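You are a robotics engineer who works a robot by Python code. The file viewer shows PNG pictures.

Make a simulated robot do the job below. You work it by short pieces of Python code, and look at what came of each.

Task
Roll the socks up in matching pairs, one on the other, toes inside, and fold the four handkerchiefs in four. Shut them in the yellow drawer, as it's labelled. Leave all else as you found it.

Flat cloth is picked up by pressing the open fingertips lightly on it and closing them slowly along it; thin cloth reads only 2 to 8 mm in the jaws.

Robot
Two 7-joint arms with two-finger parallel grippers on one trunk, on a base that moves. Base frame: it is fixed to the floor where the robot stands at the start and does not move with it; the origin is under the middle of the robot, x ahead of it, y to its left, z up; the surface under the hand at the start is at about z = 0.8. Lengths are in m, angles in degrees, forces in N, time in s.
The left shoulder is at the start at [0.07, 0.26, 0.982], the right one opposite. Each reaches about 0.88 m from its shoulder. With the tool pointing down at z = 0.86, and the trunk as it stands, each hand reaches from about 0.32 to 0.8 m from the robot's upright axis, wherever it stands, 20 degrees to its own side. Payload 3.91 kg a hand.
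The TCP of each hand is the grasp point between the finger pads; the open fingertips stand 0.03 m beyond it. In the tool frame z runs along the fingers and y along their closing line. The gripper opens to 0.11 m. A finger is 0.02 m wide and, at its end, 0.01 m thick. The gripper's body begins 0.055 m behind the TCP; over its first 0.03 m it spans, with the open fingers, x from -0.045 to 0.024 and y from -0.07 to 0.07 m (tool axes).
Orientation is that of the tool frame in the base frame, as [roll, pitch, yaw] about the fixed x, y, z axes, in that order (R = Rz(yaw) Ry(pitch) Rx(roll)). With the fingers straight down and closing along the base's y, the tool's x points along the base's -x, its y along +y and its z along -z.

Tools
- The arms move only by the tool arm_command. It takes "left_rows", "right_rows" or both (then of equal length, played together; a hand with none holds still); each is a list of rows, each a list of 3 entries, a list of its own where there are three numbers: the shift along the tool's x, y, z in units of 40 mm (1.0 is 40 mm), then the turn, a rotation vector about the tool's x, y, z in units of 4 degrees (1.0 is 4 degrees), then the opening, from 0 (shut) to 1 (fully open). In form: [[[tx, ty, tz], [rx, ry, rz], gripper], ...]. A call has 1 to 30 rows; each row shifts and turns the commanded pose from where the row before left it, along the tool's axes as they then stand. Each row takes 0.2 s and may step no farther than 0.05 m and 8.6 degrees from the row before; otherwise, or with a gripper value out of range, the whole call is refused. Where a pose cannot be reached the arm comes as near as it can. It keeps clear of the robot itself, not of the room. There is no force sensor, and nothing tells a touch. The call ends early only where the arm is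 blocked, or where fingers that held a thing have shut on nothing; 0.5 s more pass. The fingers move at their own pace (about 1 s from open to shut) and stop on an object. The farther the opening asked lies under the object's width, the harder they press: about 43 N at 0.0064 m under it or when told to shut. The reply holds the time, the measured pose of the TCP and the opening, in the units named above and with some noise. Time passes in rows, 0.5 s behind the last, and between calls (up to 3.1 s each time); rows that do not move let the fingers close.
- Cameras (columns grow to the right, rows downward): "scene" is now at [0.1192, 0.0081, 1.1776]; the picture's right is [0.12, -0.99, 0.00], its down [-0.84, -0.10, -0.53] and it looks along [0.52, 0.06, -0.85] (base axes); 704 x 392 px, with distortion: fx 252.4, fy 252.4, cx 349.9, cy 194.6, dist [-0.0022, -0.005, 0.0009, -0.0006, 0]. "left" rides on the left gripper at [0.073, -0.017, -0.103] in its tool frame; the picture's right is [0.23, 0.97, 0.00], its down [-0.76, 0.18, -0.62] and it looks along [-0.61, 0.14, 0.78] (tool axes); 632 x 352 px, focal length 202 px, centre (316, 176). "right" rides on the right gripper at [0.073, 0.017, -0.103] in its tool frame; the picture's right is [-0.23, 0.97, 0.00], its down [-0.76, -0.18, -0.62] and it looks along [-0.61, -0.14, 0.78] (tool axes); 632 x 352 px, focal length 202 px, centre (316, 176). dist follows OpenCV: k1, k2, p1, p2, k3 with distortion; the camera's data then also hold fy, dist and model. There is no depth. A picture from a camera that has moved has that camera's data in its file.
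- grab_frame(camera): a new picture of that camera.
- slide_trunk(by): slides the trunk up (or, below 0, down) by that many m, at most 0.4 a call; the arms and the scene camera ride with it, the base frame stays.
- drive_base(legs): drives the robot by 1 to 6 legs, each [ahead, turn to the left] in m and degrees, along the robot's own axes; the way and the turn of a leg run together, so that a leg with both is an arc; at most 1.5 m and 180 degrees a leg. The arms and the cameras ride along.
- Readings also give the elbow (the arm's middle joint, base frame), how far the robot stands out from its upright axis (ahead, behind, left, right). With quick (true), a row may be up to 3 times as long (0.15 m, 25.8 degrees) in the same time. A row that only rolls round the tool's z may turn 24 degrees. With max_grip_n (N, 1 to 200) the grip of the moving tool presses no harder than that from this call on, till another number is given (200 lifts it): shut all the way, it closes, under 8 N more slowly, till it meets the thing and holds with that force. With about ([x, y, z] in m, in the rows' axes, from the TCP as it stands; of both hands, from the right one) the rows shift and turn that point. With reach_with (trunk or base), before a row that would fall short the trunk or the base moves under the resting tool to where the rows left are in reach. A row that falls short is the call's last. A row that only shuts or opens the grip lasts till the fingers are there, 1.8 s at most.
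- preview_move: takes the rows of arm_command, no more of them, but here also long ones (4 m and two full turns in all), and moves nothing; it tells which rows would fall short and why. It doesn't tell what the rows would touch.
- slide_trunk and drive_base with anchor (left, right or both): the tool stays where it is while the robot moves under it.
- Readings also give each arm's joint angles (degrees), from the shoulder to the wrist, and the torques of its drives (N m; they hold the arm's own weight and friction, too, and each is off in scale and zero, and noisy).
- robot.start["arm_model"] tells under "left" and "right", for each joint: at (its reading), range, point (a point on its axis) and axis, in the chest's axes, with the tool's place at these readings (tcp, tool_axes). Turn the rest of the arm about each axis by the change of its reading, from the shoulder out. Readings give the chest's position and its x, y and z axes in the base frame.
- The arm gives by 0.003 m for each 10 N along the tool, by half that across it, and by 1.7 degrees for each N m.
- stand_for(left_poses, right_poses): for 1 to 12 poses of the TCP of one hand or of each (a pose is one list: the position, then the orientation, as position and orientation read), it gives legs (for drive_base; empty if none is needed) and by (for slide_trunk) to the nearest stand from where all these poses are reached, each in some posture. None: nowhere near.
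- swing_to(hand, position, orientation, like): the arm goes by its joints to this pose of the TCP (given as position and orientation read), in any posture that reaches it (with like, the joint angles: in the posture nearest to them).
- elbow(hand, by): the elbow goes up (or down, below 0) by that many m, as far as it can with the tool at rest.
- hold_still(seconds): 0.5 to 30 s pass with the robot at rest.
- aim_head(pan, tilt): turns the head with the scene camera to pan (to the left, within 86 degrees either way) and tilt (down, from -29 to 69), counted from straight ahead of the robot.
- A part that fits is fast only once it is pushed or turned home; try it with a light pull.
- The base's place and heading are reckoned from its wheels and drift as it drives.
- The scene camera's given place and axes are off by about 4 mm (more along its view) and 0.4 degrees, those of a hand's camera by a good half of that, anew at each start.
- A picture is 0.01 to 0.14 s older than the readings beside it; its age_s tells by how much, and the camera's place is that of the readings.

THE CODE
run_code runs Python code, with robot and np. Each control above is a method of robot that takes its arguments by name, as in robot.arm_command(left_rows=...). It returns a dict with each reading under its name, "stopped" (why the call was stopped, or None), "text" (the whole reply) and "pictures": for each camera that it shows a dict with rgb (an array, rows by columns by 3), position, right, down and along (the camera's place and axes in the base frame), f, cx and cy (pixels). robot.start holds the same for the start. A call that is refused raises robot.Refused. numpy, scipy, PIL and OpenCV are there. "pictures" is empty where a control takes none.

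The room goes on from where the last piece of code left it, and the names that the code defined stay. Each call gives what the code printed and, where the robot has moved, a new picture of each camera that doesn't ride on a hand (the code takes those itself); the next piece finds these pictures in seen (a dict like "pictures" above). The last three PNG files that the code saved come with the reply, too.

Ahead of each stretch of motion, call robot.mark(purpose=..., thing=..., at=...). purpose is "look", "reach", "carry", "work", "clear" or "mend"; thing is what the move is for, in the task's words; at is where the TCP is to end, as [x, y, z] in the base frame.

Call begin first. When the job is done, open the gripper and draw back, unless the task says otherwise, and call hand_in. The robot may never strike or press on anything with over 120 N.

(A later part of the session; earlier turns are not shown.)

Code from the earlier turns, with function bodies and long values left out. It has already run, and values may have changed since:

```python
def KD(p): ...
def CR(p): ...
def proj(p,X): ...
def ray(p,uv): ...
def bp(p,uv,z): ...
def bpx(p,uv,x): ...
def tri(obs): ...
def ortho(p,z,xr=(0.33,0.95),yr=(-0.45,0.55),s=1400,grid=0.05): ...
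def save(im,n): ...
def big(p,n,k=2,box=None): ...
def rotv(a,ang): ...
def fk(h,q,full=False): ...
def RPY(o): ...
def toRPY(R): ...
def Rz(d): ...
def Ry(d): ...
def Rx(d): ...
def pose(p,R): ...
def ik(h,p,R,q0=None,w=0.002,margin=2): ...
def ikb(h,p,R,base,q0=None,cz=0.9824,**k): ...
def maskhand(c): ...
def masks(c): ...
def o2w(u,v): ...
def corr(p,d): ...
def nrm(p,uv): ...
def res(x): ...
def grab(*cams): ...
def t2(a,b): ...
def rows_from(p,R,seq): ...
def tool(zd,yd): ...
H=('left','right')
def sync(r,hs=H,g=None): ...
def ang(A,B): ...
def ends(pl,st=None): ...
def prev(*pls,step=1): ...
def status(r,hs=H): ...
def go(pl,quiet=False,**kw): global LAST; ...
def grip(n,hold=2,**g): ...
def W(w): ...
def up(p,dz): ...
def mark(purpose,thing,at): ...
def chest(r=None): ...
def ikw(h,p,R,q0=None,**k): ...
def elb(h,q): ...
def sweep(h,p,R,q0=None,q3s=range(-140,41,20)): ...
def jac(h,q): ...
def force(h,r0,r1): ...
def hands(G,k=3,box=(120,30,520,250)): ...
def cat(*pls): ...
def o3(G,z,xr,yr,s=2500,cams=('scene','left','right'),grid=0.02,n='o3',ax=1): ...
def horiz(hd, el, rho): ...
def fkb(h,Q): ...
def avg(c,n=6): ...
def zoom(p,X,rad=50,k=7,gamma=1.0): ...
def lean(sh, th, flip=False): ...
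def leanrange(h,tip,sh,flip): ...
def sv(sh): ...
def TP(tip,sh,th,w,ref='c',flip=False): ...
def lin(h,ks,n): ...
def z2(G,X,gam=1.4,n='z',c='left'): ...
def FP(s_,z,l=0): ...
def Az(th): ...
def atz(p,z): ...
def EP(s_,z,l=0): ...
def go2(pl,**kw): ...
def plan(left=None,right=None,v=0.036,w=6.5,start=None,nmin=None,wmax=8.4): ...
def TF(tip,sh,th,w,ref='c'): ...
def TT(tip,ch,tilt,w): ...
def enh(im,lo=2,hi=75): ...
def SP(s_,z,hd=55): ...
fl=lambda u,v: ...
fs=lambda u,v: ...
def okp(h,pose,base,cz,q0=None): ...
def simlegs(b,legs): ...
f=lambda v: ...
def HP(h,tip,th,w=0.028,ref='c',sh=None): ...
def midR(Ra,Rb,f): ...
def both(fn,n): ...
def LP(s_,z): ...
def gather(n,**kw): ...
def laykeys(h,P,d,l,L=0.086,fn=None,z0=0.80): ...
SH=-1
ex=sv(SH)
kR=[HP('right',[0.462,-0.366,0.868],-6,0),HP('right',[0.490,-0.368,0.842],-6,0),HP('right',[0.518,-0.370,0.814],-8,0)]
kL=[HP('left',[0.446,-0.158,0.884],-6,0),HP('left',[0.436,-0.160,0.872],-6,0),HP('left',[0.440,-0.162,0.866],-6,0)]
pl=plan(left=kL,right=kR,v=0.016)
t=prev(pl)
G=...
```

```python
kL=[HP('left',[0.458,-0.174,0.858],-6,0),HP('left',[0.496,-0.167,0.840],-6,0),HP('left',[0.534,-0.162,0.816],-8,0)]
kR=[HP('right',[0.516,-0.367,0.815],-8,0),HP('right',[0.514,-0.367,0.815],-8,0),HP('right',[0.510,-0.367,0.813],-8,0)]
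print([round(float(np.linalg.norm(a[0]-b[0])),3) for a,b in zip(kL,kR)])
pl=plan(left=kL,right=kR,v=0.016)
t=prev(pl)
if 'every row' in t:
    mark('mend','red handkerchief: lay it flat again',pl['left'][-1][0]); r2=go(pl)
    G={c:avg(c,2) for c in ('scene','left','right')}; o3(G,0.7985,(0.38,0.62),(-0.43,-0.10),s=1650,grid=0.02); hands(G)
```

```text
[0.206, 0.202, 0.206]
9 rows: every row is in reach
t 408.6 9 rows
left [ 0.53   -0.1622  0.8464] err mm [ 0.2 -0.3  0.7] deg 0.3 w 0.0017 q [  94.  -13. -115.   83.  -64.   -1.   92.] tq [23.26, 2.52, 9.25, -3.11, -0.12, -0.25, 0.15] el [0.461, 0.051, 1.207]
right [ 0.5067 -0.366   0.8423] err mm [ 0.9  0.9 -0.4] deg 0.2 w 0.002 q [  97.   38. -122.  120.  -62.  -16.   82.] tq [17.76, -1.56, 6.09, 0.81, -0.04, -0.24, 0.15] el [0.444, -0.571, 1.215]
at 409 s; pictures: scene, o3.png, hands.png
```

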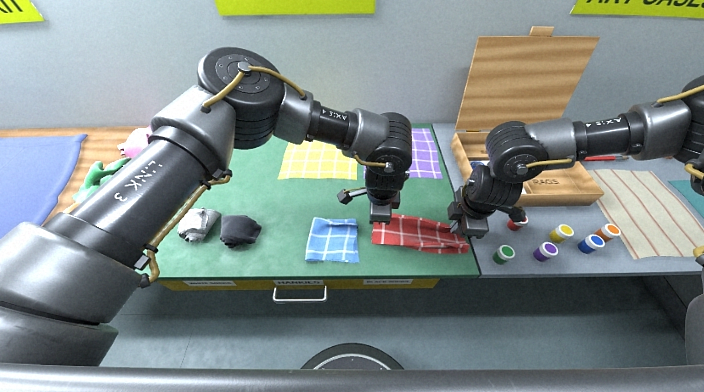

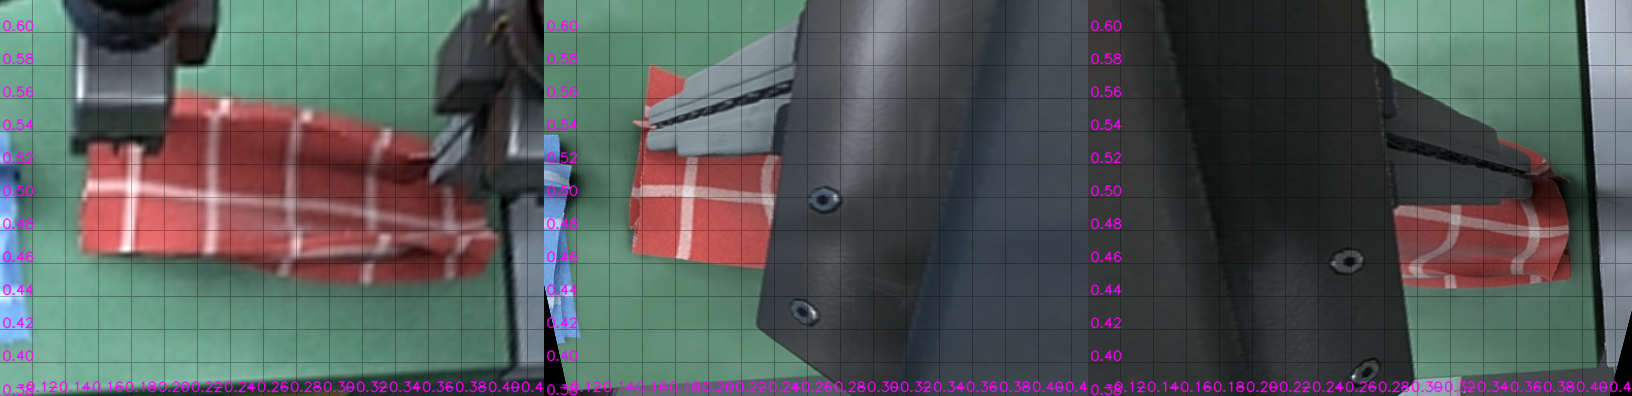

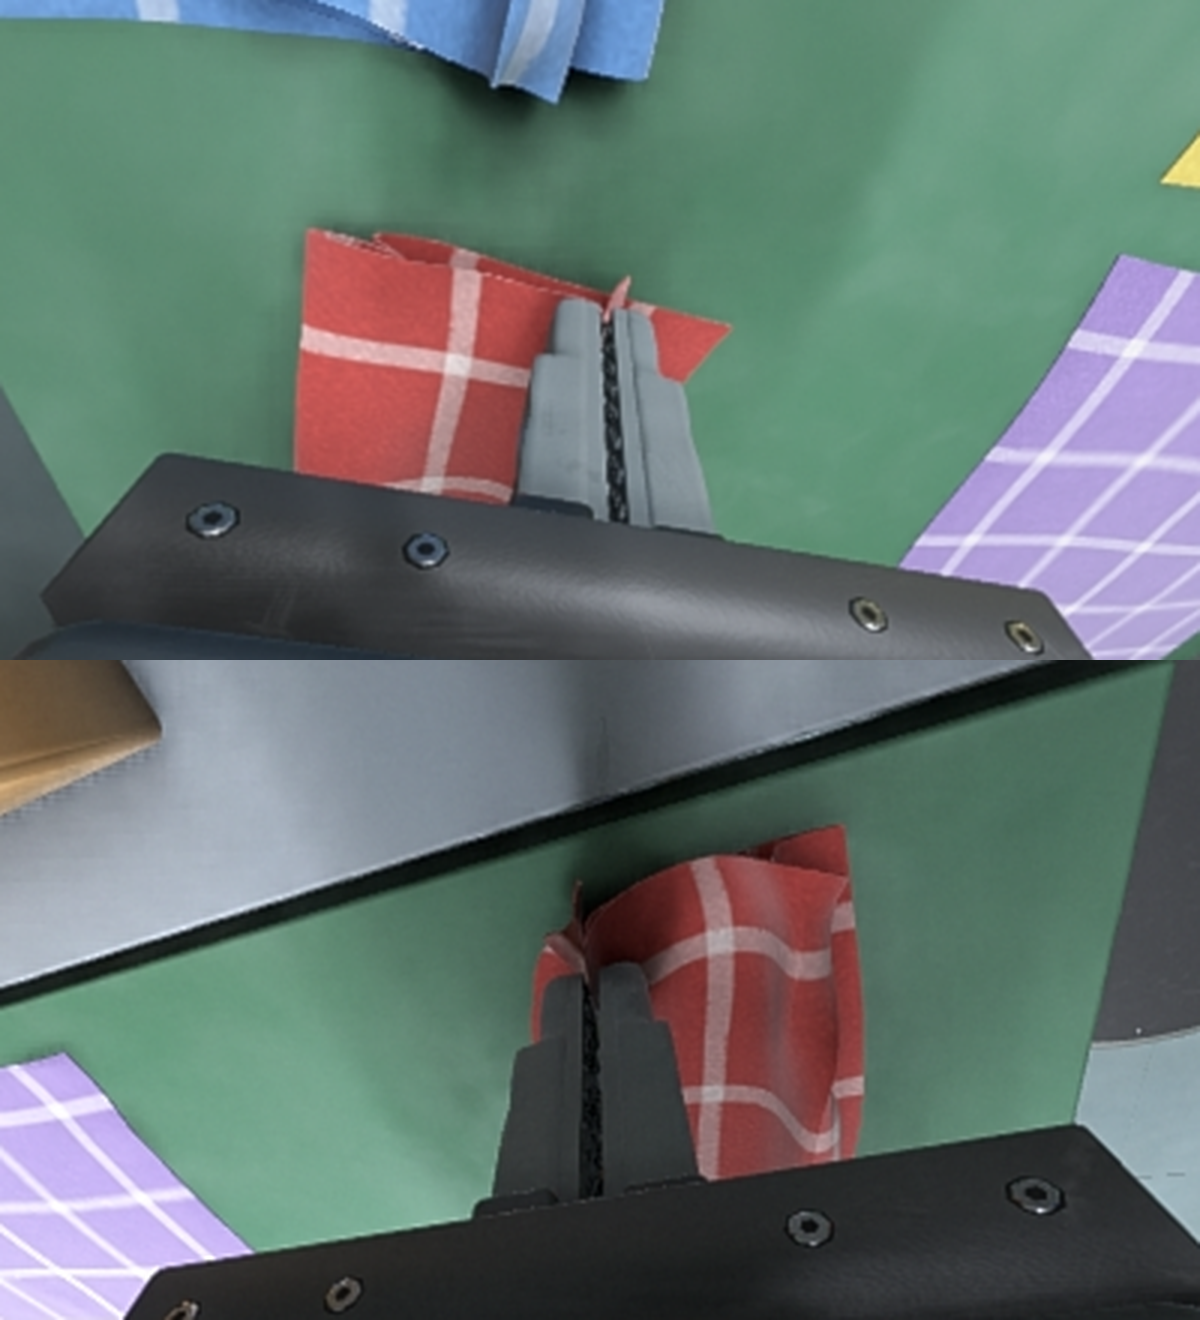

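```python
kL=[HP('left',[0.546,-0.163,0.819],-10,0),HP('left',[0.537,-0.163,0.808],-10,0)]
kR=[HP('right',[0.519,-0.367,0.820],-10,0),HP('right',[0.507,-0.367,0.808],-10,0)]
pa=plan(left=kL,right=kR,v=0.01)
T={'left':np.array([0.537,-0.163,0]),'right':np.array([0.507,-0.367,0])}
pb=plan(**{h:[HP(h,T[h]-0.003*ex+[0,0,0.807],-14,0.04,'A'),HP(h,T[h]+0.012*ex+[0,0,0.865],-8,0.045,'A')] for h in H},v=0.02,start=ends(pa),nmin=[4,3])
t=prev(pa,pb)
if 'every row' in t:
    mark('mend','red handkerchief: lay it flat again',pa['left'][-1][0]); r2=go(pa)
    mark('clear','red handkerchief',pb['left'][-1][0]); r2=go(pb)
    G={c:avg(c,2) for c in ('scene','left','right')}; o3(G,0.7995,(0.38,0.62),(-0.43,-0.10),s=1650,grid=0.02); hands(G)
```

```text
13 rows: every row is in reach
t 410.2 5 rows
left [ 0.5316 -0.1631  0.8382] err mm [-0.2 -0.2  0.7] deg 0.1 w 0.0017 q [  93.  -13. -116.   83.  -64.   -4.   93.] tq [23.84, 3.35, 9.41, -3.2, -0.27, -0.26, 0.13] el [0.461, 0.048, 1.201]
right [ 0.5025 -0.366   0.8377] err mm [0.7 0.9 0.2] deg 0.2 w 0.002 q [  96.   38. -122.  121.  -62.  -20.   83.] tq [16.89, -1.14, 6.18, 0.43, 0.1, 0.0, 0.04] el [0.443, -0.573, 1.2101]
t 412.5 8 rows
left [ 0.5672 -0.1636  0.8988] err mm [ 0.1 -0.1  1. ] deg 0.2 w 0.0452 q [ 100.  -13. -114.   76.  -66.    8.   87.] tq [23.83, 3.55, 8.86, -3.82, -0.16, -0.24, 0.14] el [0.457, 0.048, 1.243]
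right [ 0.5381 -0.3663  0.898 ] err mm [1.  1.2 0.2] deg 0.1 w 0.0455 q [ 104.   37. -120.  117.  -65.   -7.   80.] tq [18.2, -1.52, 6.5, -0.97, 0.06, -0.18, 0.03] el [0.439, -0.57, 1.256]
at 413 s; pictures: scene, o3.png, hands.png
```

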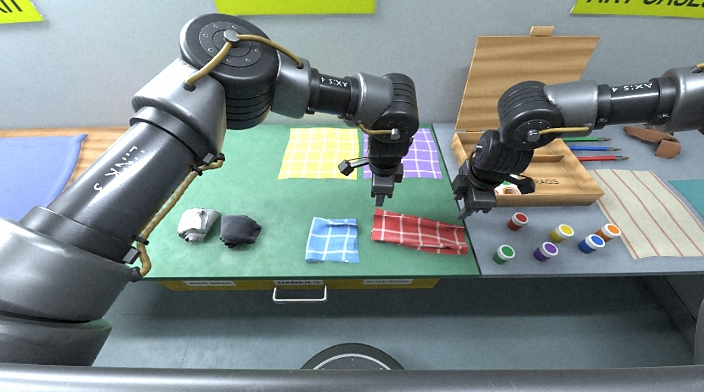

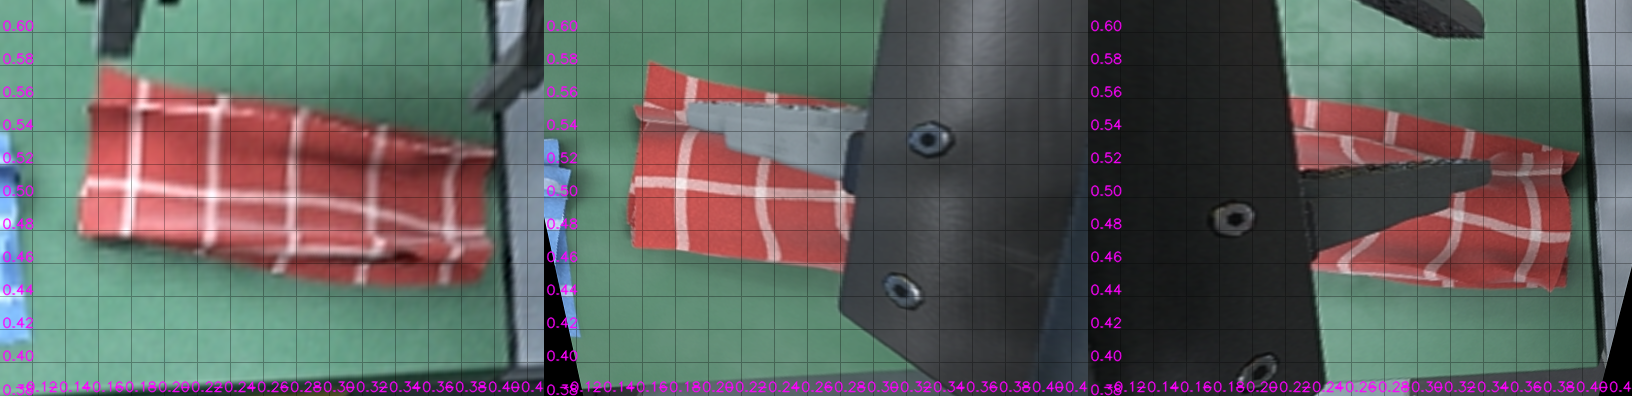

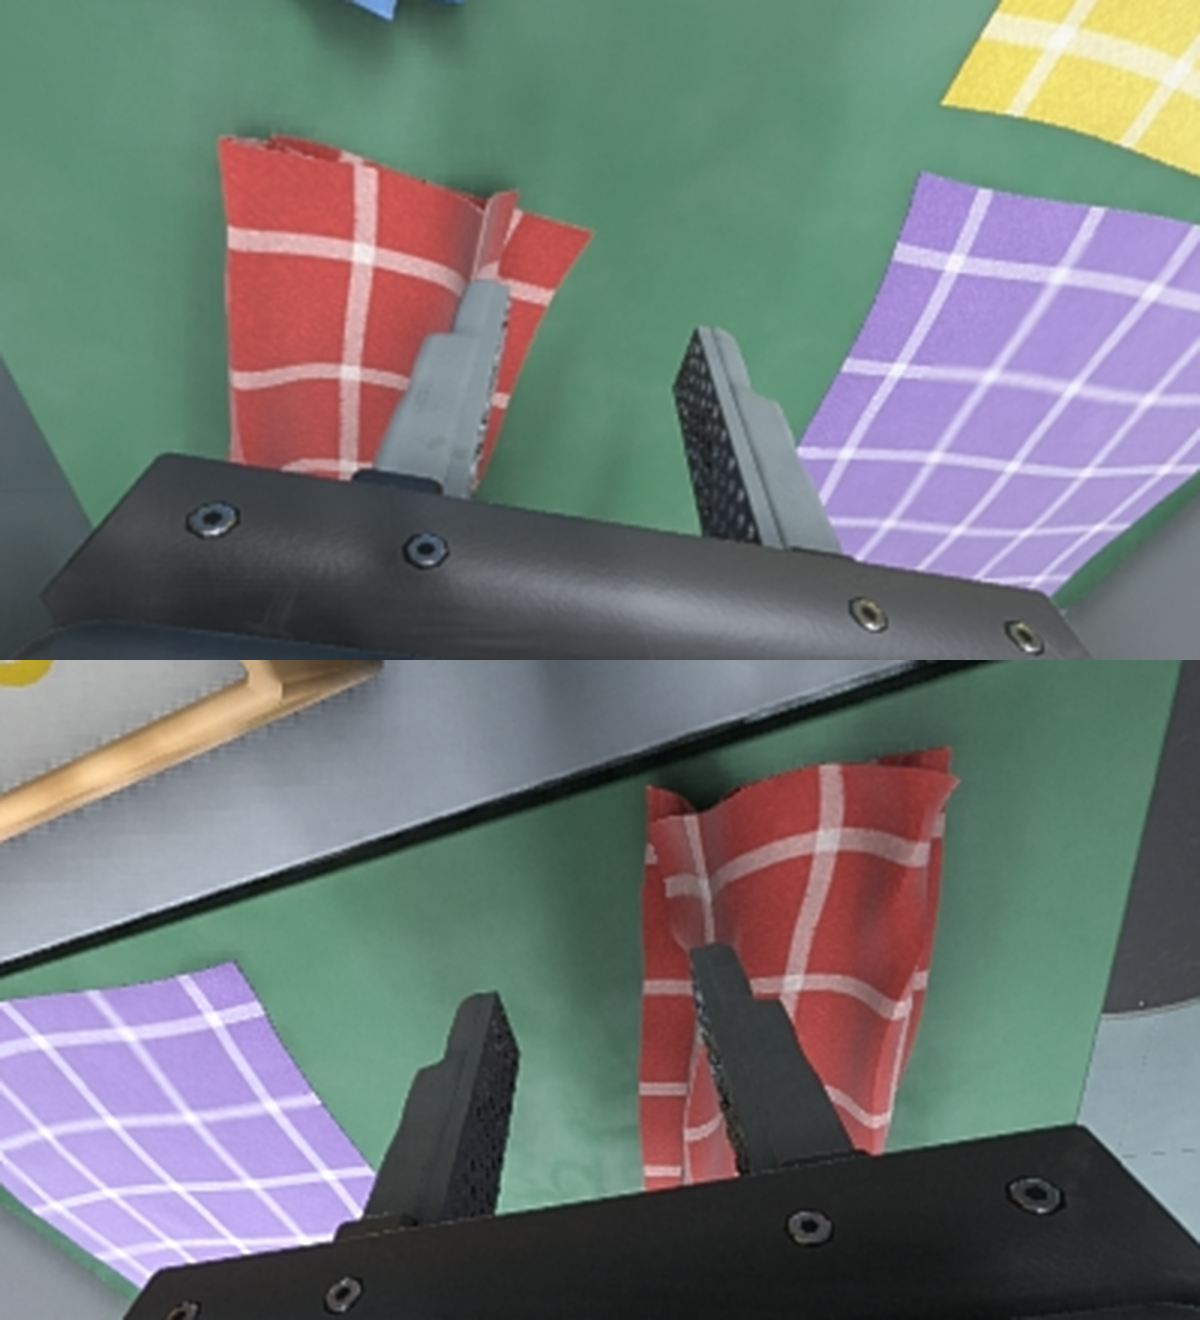

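```python
G={c:avg(c,5) for c in ('scene','left','right')}
o3(G,0.808,(0.43,0.60),(-0.41,-0.12),s=3600,grid=0.01,ax=0,cams=('scene','right'))
save(ortho(G['left'],0.808,(0.43,0.60),(-0.28,-0.12),3600,0.01),'l')
```

```text
at 413 s; pictures: o3.png, l.png
```

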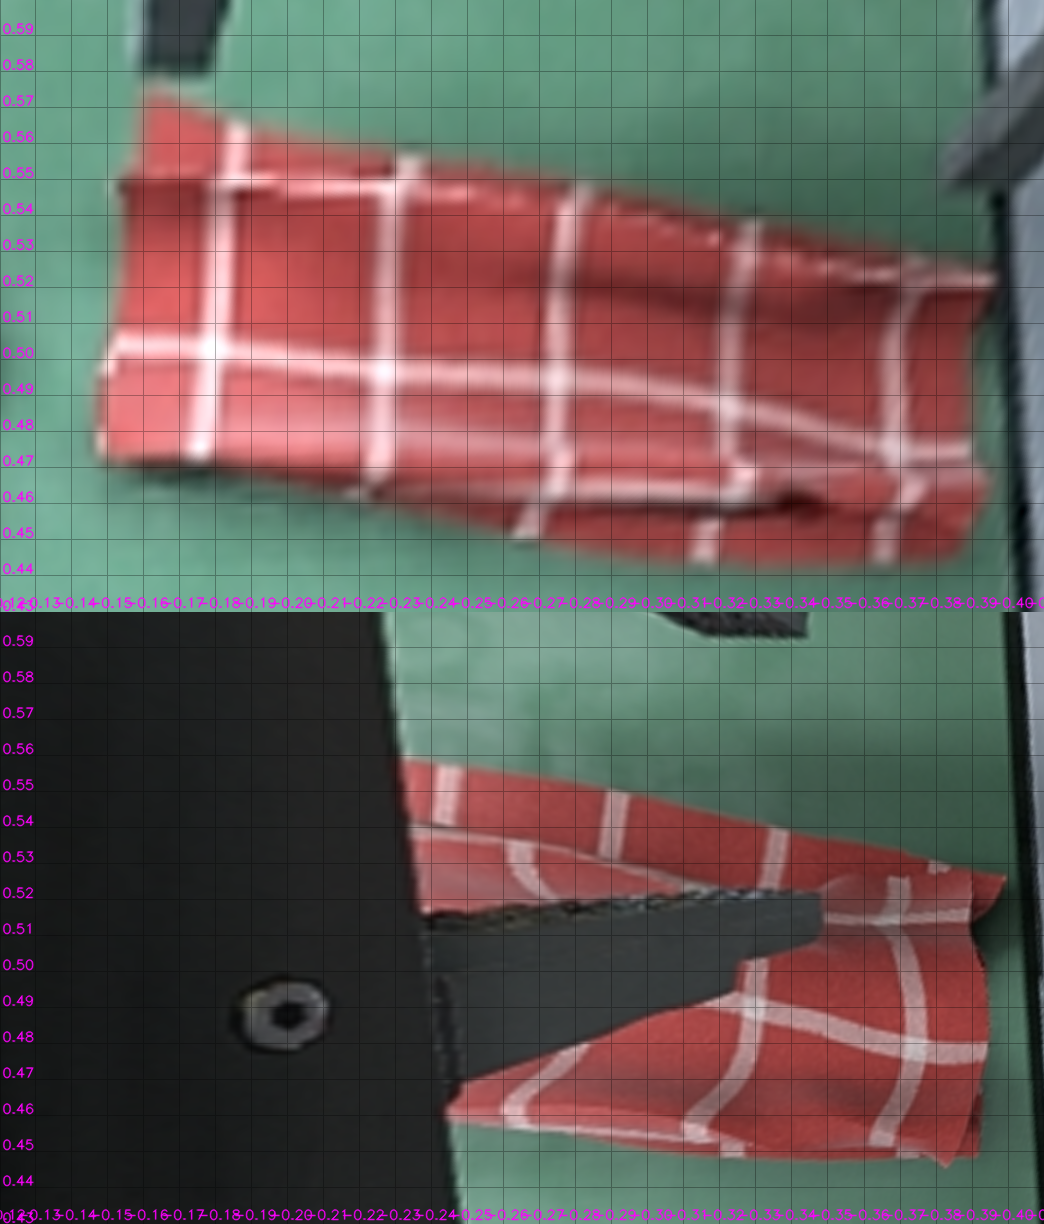

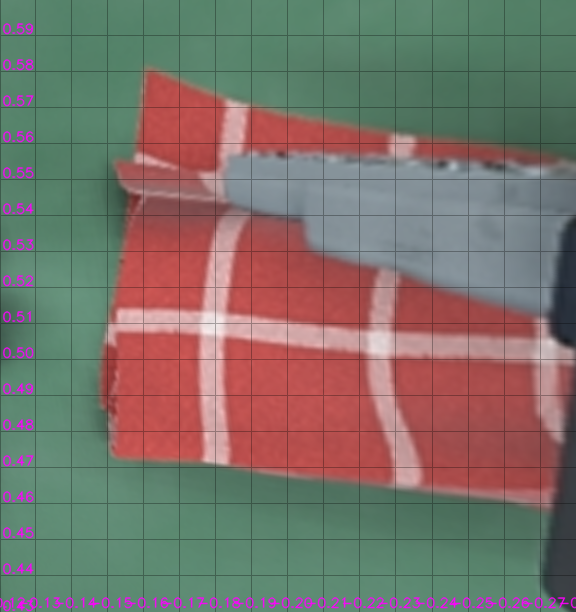

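```python
def HQ(h,tip,th,w=0.03,ref='c',sh=None,out=0):
    """like HP, with the hand's top tilted outward by out degrees"""
    p,R,g=HP(h,[0,0,0],th,w,ref,0); M=Rz(SH if sh is None else sh)@Rx(-out if h=='left' else out)
    return (np.array(tip,float)+M@p,M@R,g)
print(HQ('right',[0,0,0],0,out=6)[0],HQ('left',[0,0,0],0,out=6)[0])
SH=-7; ex=sv(SH); ey=sv(SH+90)
C={'left':np.array([0.546,-0.164,0.806]),'right':np.array([0.521,-0.343,0.8085])}; OUT={'left':2,'right':7}
pa=plan(**{h:[HQ(h,C[h]+[0,0,0.022],0,0.036,out=OUT[h]),HQ(h,C[h],0,0.032,out=OUT[h])] for h in H},v=0.022)
pb=both(lambda h:[HQ(h,C[h]+[0,0,0.0002],0,0.0,out=OUT[h])],[1])
t=prev(pa)
if 'every row' in t:
    mark('mend','red handkerchief: open it out',pa['left'][-1][0]); r2=go(pa)
    G=grab('left','right'); hands(G)
```

```text
[-0.0001 -0.0031  0.0298] [0.0001 0.0031 0.0298]
5 rows: every row is in reach
t 413.9 5 rows
left [ 0.5463 -0.1634  0.837 ] err mm [ 0.2 -0.4  1. ] deg 0.1 w 0.032 q [  93.  -13. -117.   72.  -62.   11.   77.] tq [24.23, 2.39, 8.48, -3.85, -0.11, 0.09, 0.15] el [0.46, 0.047, 1.196]
right [ 0.5207 -0.3462  0.8371] err mm [ 0.1  0.4 -1.2] deg 0.4 w 0.0314 q [  94.   39. -118.  111.  -58.   -4.   79.] tq [18.75, 0.0, 6.47, -0.25, 0.34, -0.08, 0.0] el [0.442, -0.576, 1.203]
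at 414 s; pictures: scene, hands.png
```

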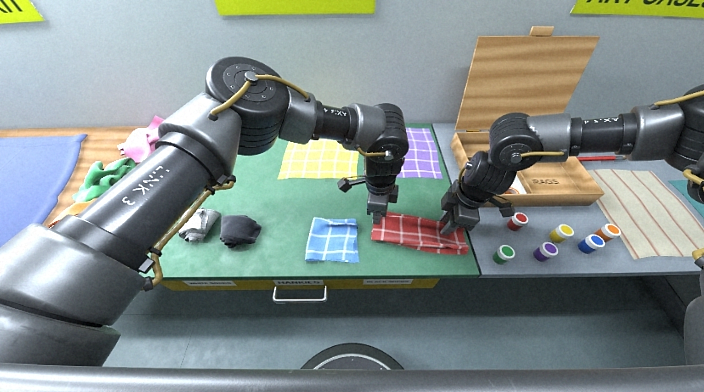

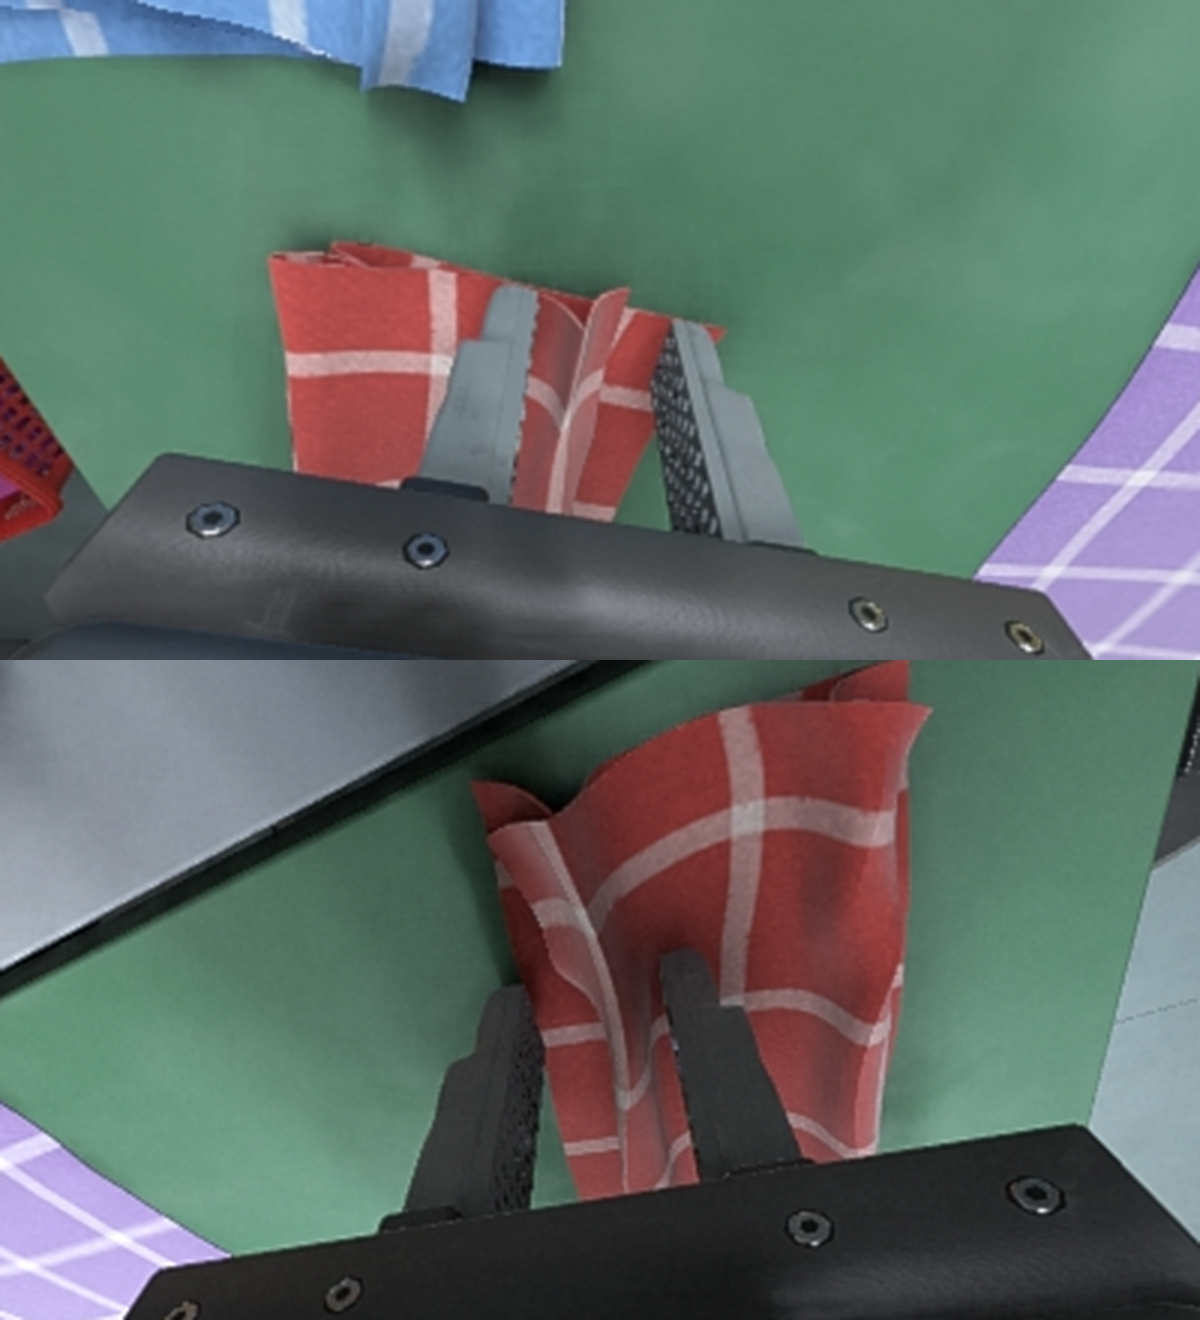

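```python
C['right'][2]=0.811; C['left'][2]=0.807
pb=both(lambda h:[HQ(h,C[h],0,0.016,out=OUT[h]),HQ(h,C[h]+[0,0,0.001],0,0.0,out=OUT[h]),HQ(h,C[h]+[0,0,0.002],0,0.0,out=OUT[h])],[2,2,2])
Q={'left':np.array([0.585,-0.166,0.905]),'right':np.array([0.578,-0.344,0.905])}
pc=plan(**{h:[HQ(h,(C[h]+Q[h])/2+[0.012,0,-0.012],0,0,sh=-5,out=OUT[h]),HQ(h,Q[h],0,0,sh=-2,out=OUT[h])] for h in H},v=0.022,start=ends(pb))
t=prev(pb,pc)
if 'every row' in t:
    mark('mend','red handkerchief: open it out',pc['left'][-1][0]); r2=go(cat(pb,pc))
    G=grab(); hands(G); o3(G,0.7985,(0.40,0.72),(-0.43,-0.10),s=1650,grid=0.02)
```

```text
13 rows: every row is in reach
t 417.4 13 rows
left [ 0.5855 -0.1648  0.9361] err mm [0.5 0.2 1.1] deg 0.1 w 0.0017 q [ 103.  -14. -114.   65.  -68.   23.   77.] tq [24.69, 4.46, 7.67, -4.81, -0.16, -0.04, 0.16] el [0.452, 0.04, 1.26]
right [ 0.5786 -0.347   0.9344] err mm [ 0.7  0.7 -0.4] deg 0.1 w 0.002 q [ 106.   36. -115.  102.  -65.   11.   71.] tq [19.71, -1.24, 7.04, -1.72, 0.32, -0.03, 0.01] el [0.442, -0.562, 1.267]
at 418 s; pictures: scene, hands.png, o3.png
```

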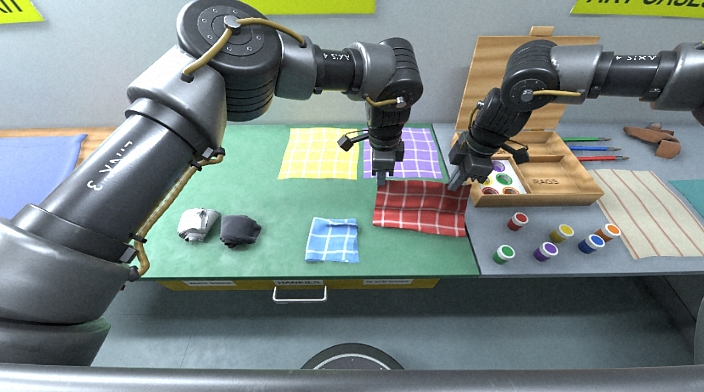

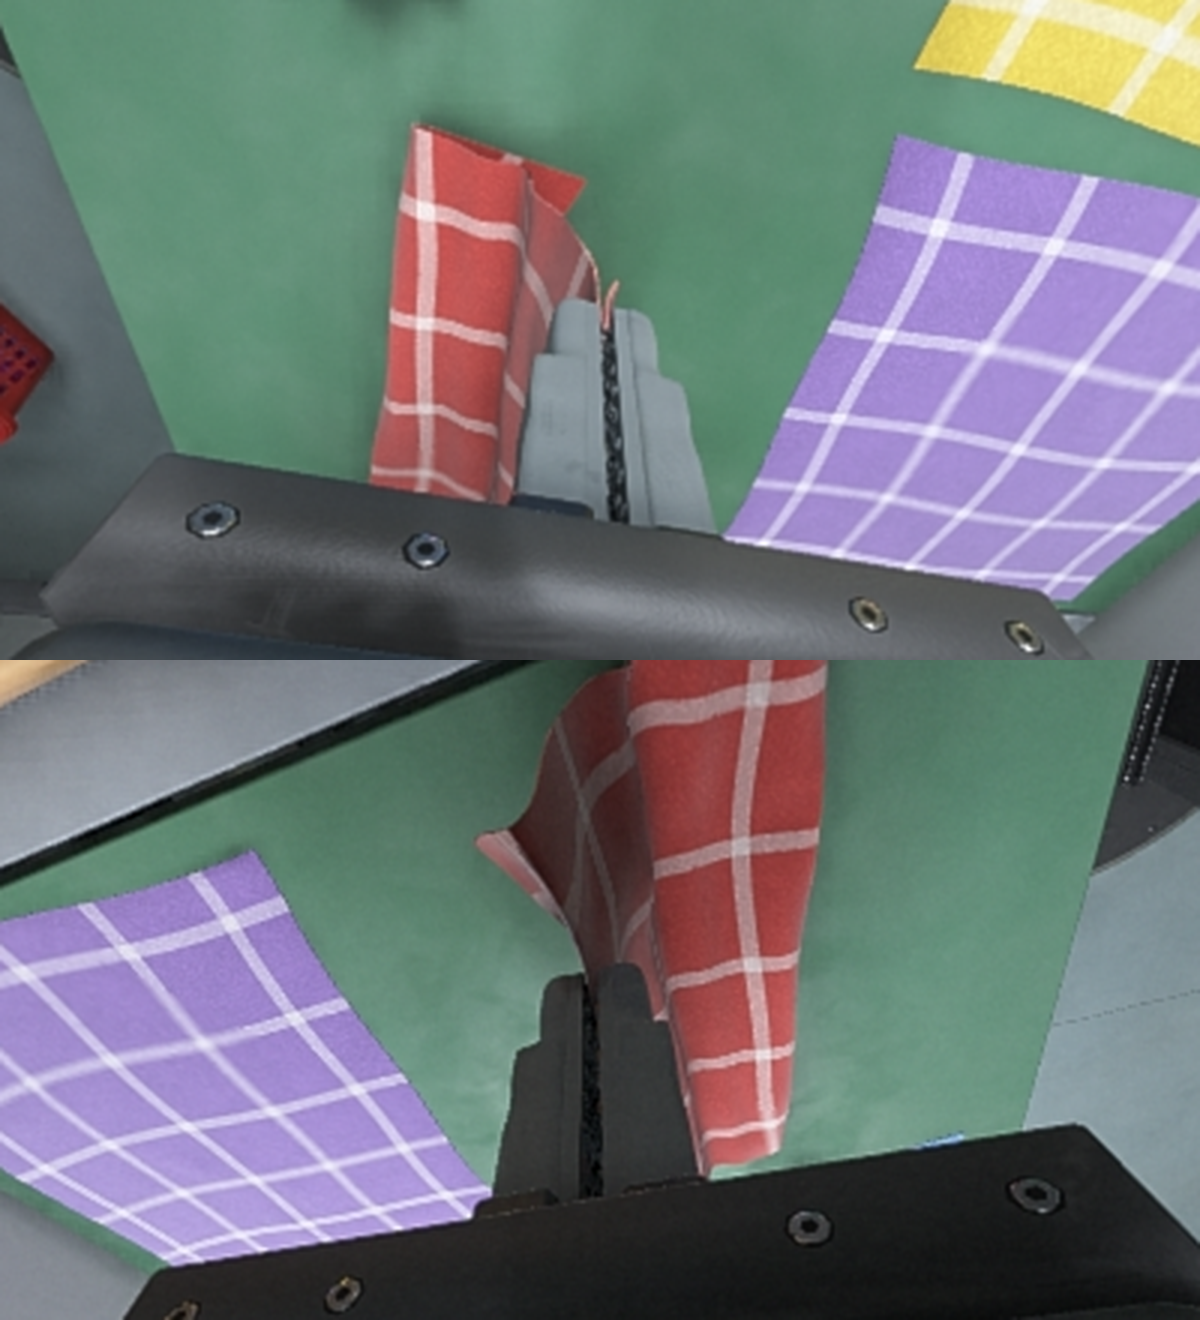

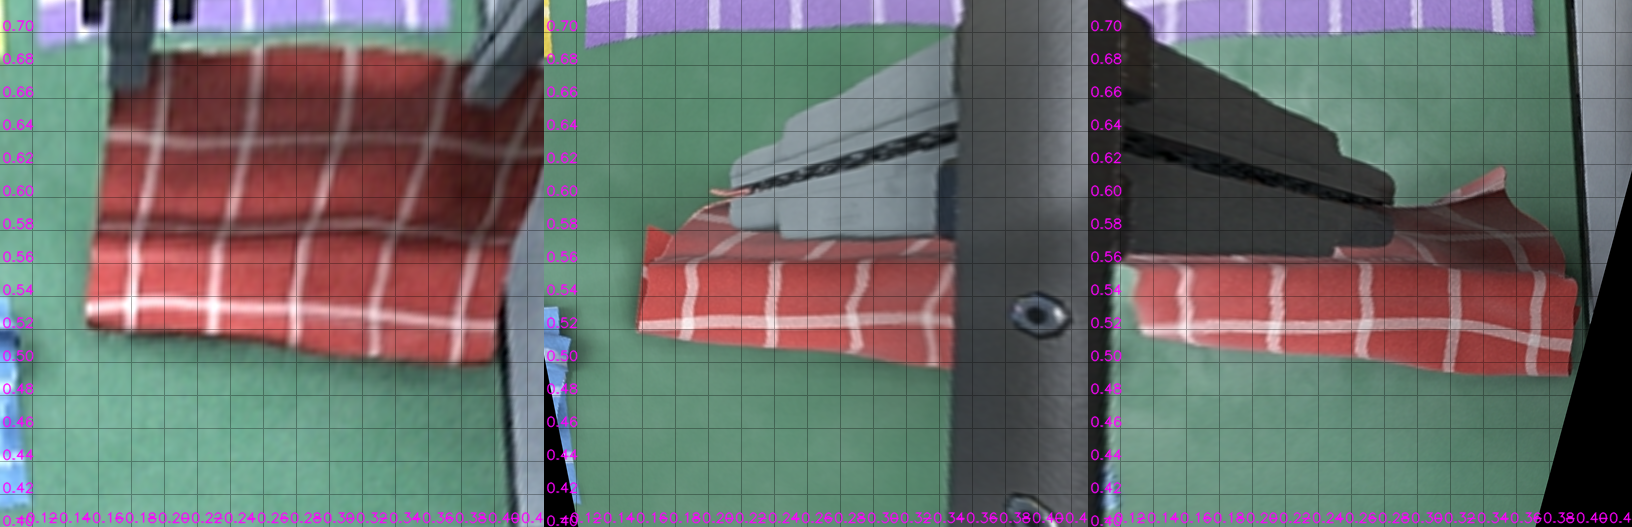

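```python
Y={'left':-0.163,'right':-0.341}
def K(h,x,z,th): return HQ(h,[x+(0.004 if h=='right' else 0),Y[h],z],th,0,sh=1,out=OUT[h])
path=[(0.615,0.975,-8),(0.655,1.028,-16),(0.664,1.024,-18),(0.655,1.006,-18),(0.615,0.972,-18),(0.54,0.897,-20),(0.475,0.832,-22),(0.452,0.812,-22)]
pl=plan(**{h:[K(h,*k) for k in path] for h in H},v=0.024)
t=prev(pl)
if 'every row' in t:
    mark('mend','red handkerchief: lay it out flat',pl['left'][-1][0]); r2=go(pl)
    G=grab(); hands(G); o3(G,0.7985,(0.38,0.72),(-0.43,-0.10),s=1650,grid=0.02)
```

```text
21 rows: every row is in reach
t 422.2 21 rows
left [ 0.4406 -0.1623  0.8404] err mm [-0.1 -0.1  0.6] deg 0.1 w 0.002 q [  95.  -19. -118.  108.  -71.  -23.  125.] tq [18.78, 2.83, 8.07, -2.82, -0.43, -0.47, 0.08] el [0.449, 0.013, 1.21]
right [ 0.4456 -0.3433  0.8395] err mm [ 0.8  1.3 -0.1] deg 0.2 w 0.002 q [  92.   39. -125.  139.  -59.  -45.   93.] tq [14.84, 0.06, 5.44, 1.99, 0.25, -0.29, 0.09] el [0.44, -0.579, 1.1881]
at 422 s; pictures: scene, hands.png, o3.png
```

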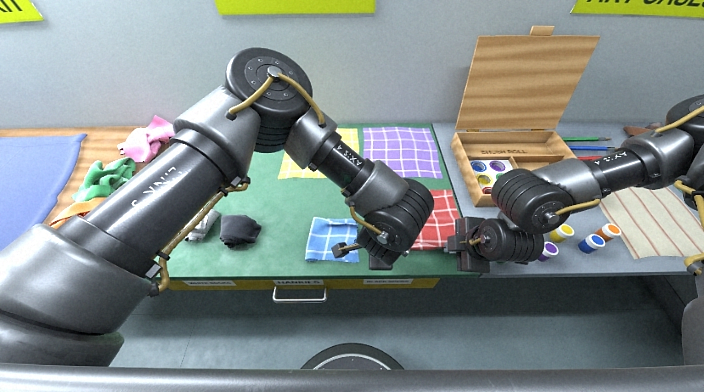

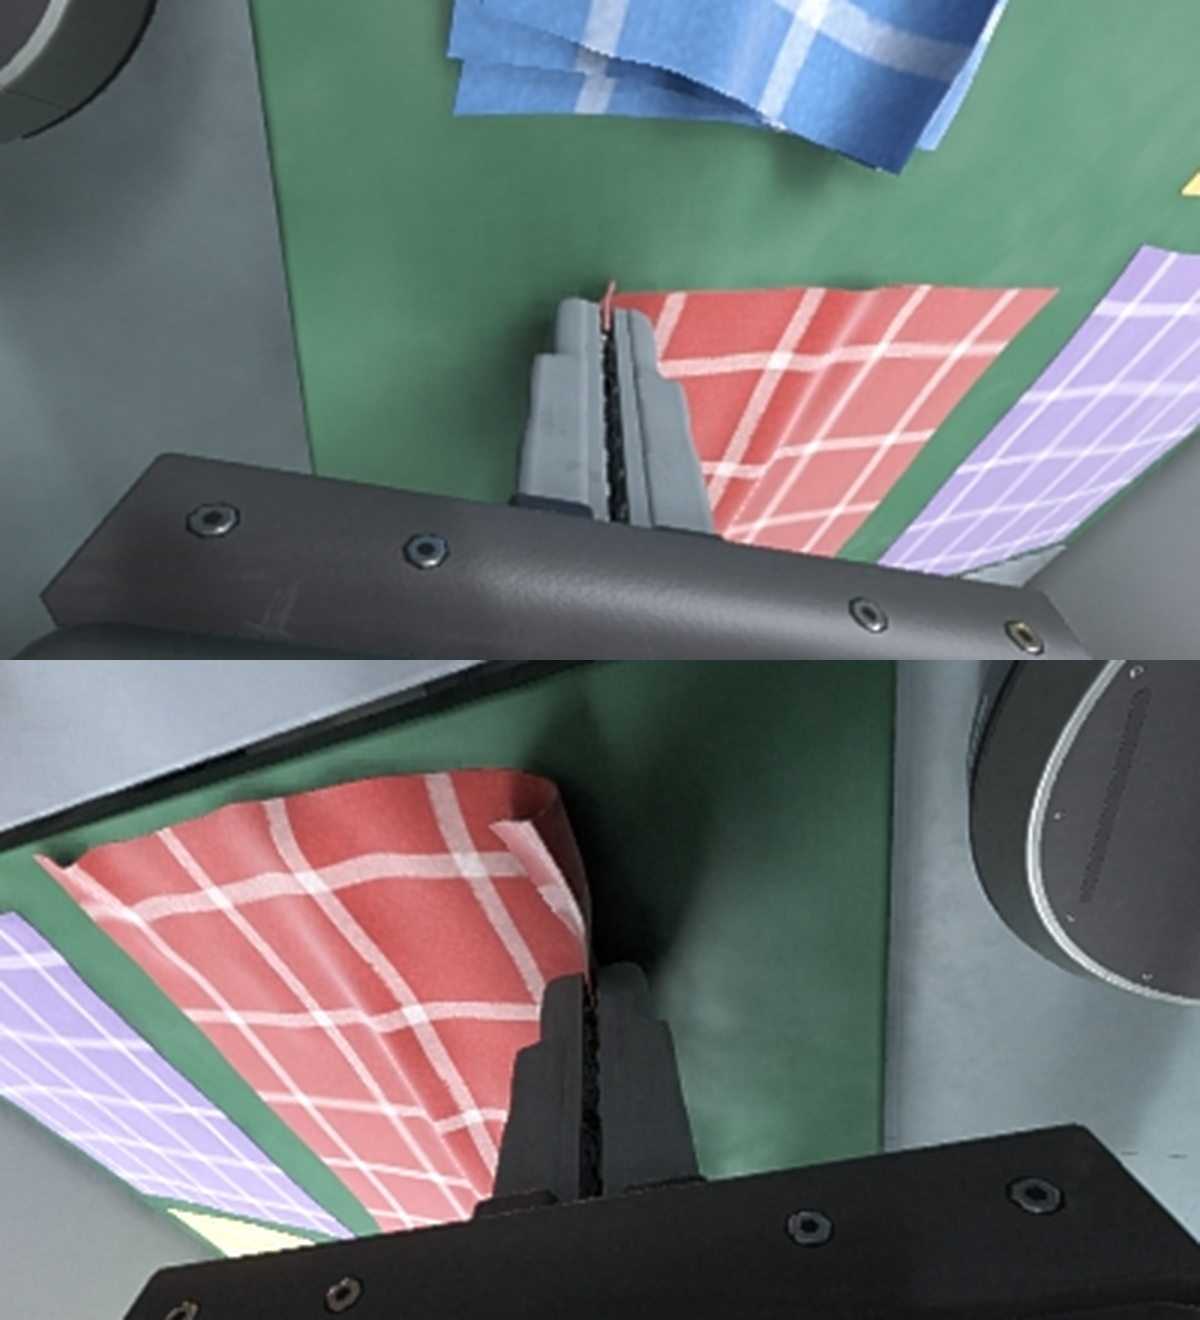

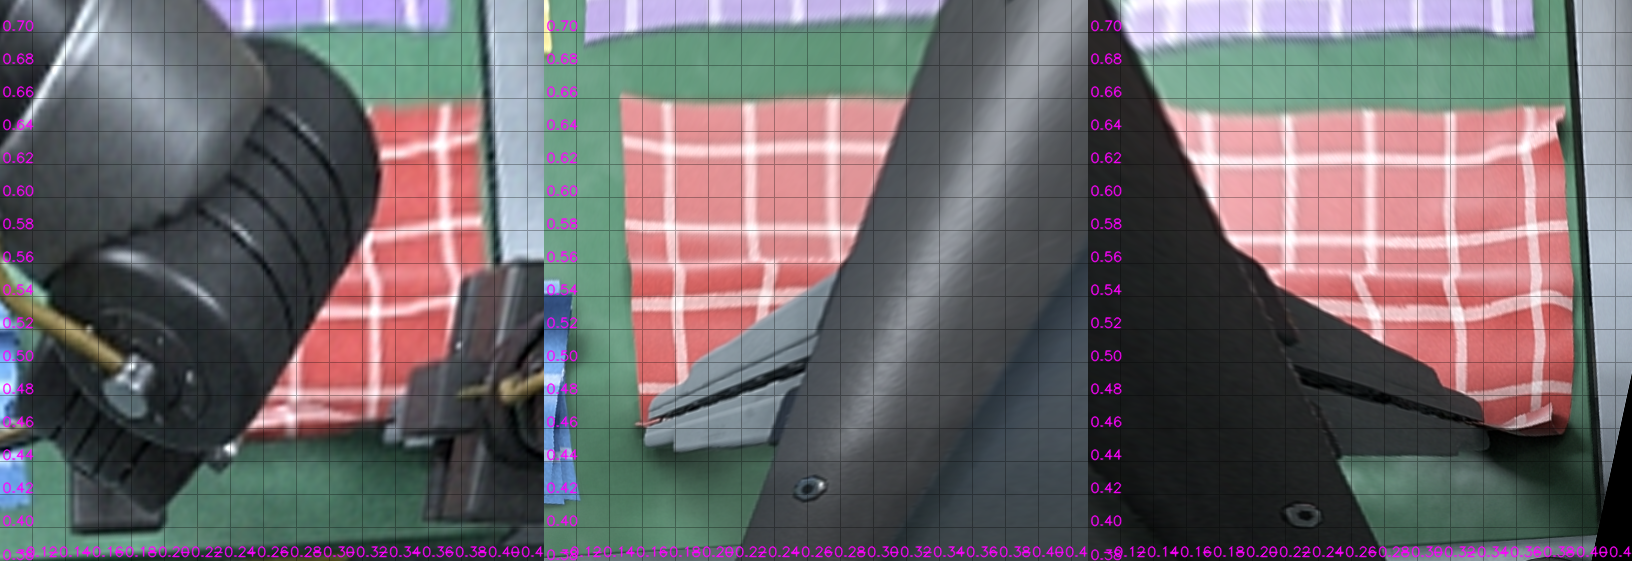

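```python
import inspect
status()
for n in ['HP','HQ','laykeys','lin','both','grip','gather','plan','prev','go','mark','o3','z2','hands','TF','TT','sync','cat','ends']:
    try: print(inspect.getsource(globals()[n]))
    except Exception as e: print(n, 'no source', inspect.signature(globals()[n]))
print(SH, ex, ey)
```

```text
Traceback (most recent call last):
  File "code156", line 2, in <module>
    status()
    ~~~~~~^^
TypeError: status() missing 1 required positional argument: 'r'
at 422 s; pictures: none, as the robot has not moved
```

```python
import inspect
G={c:avg(c,4) for c in ['scene','left','right']}
big(G['scene'],'sc',2)
o3(G,0.7985,(0.38,0.72),(-0.45,-0.08),s=1700)
hands(G)
```

```text
at 422 s; pictures: sc.png, o3.png, hands.png
```

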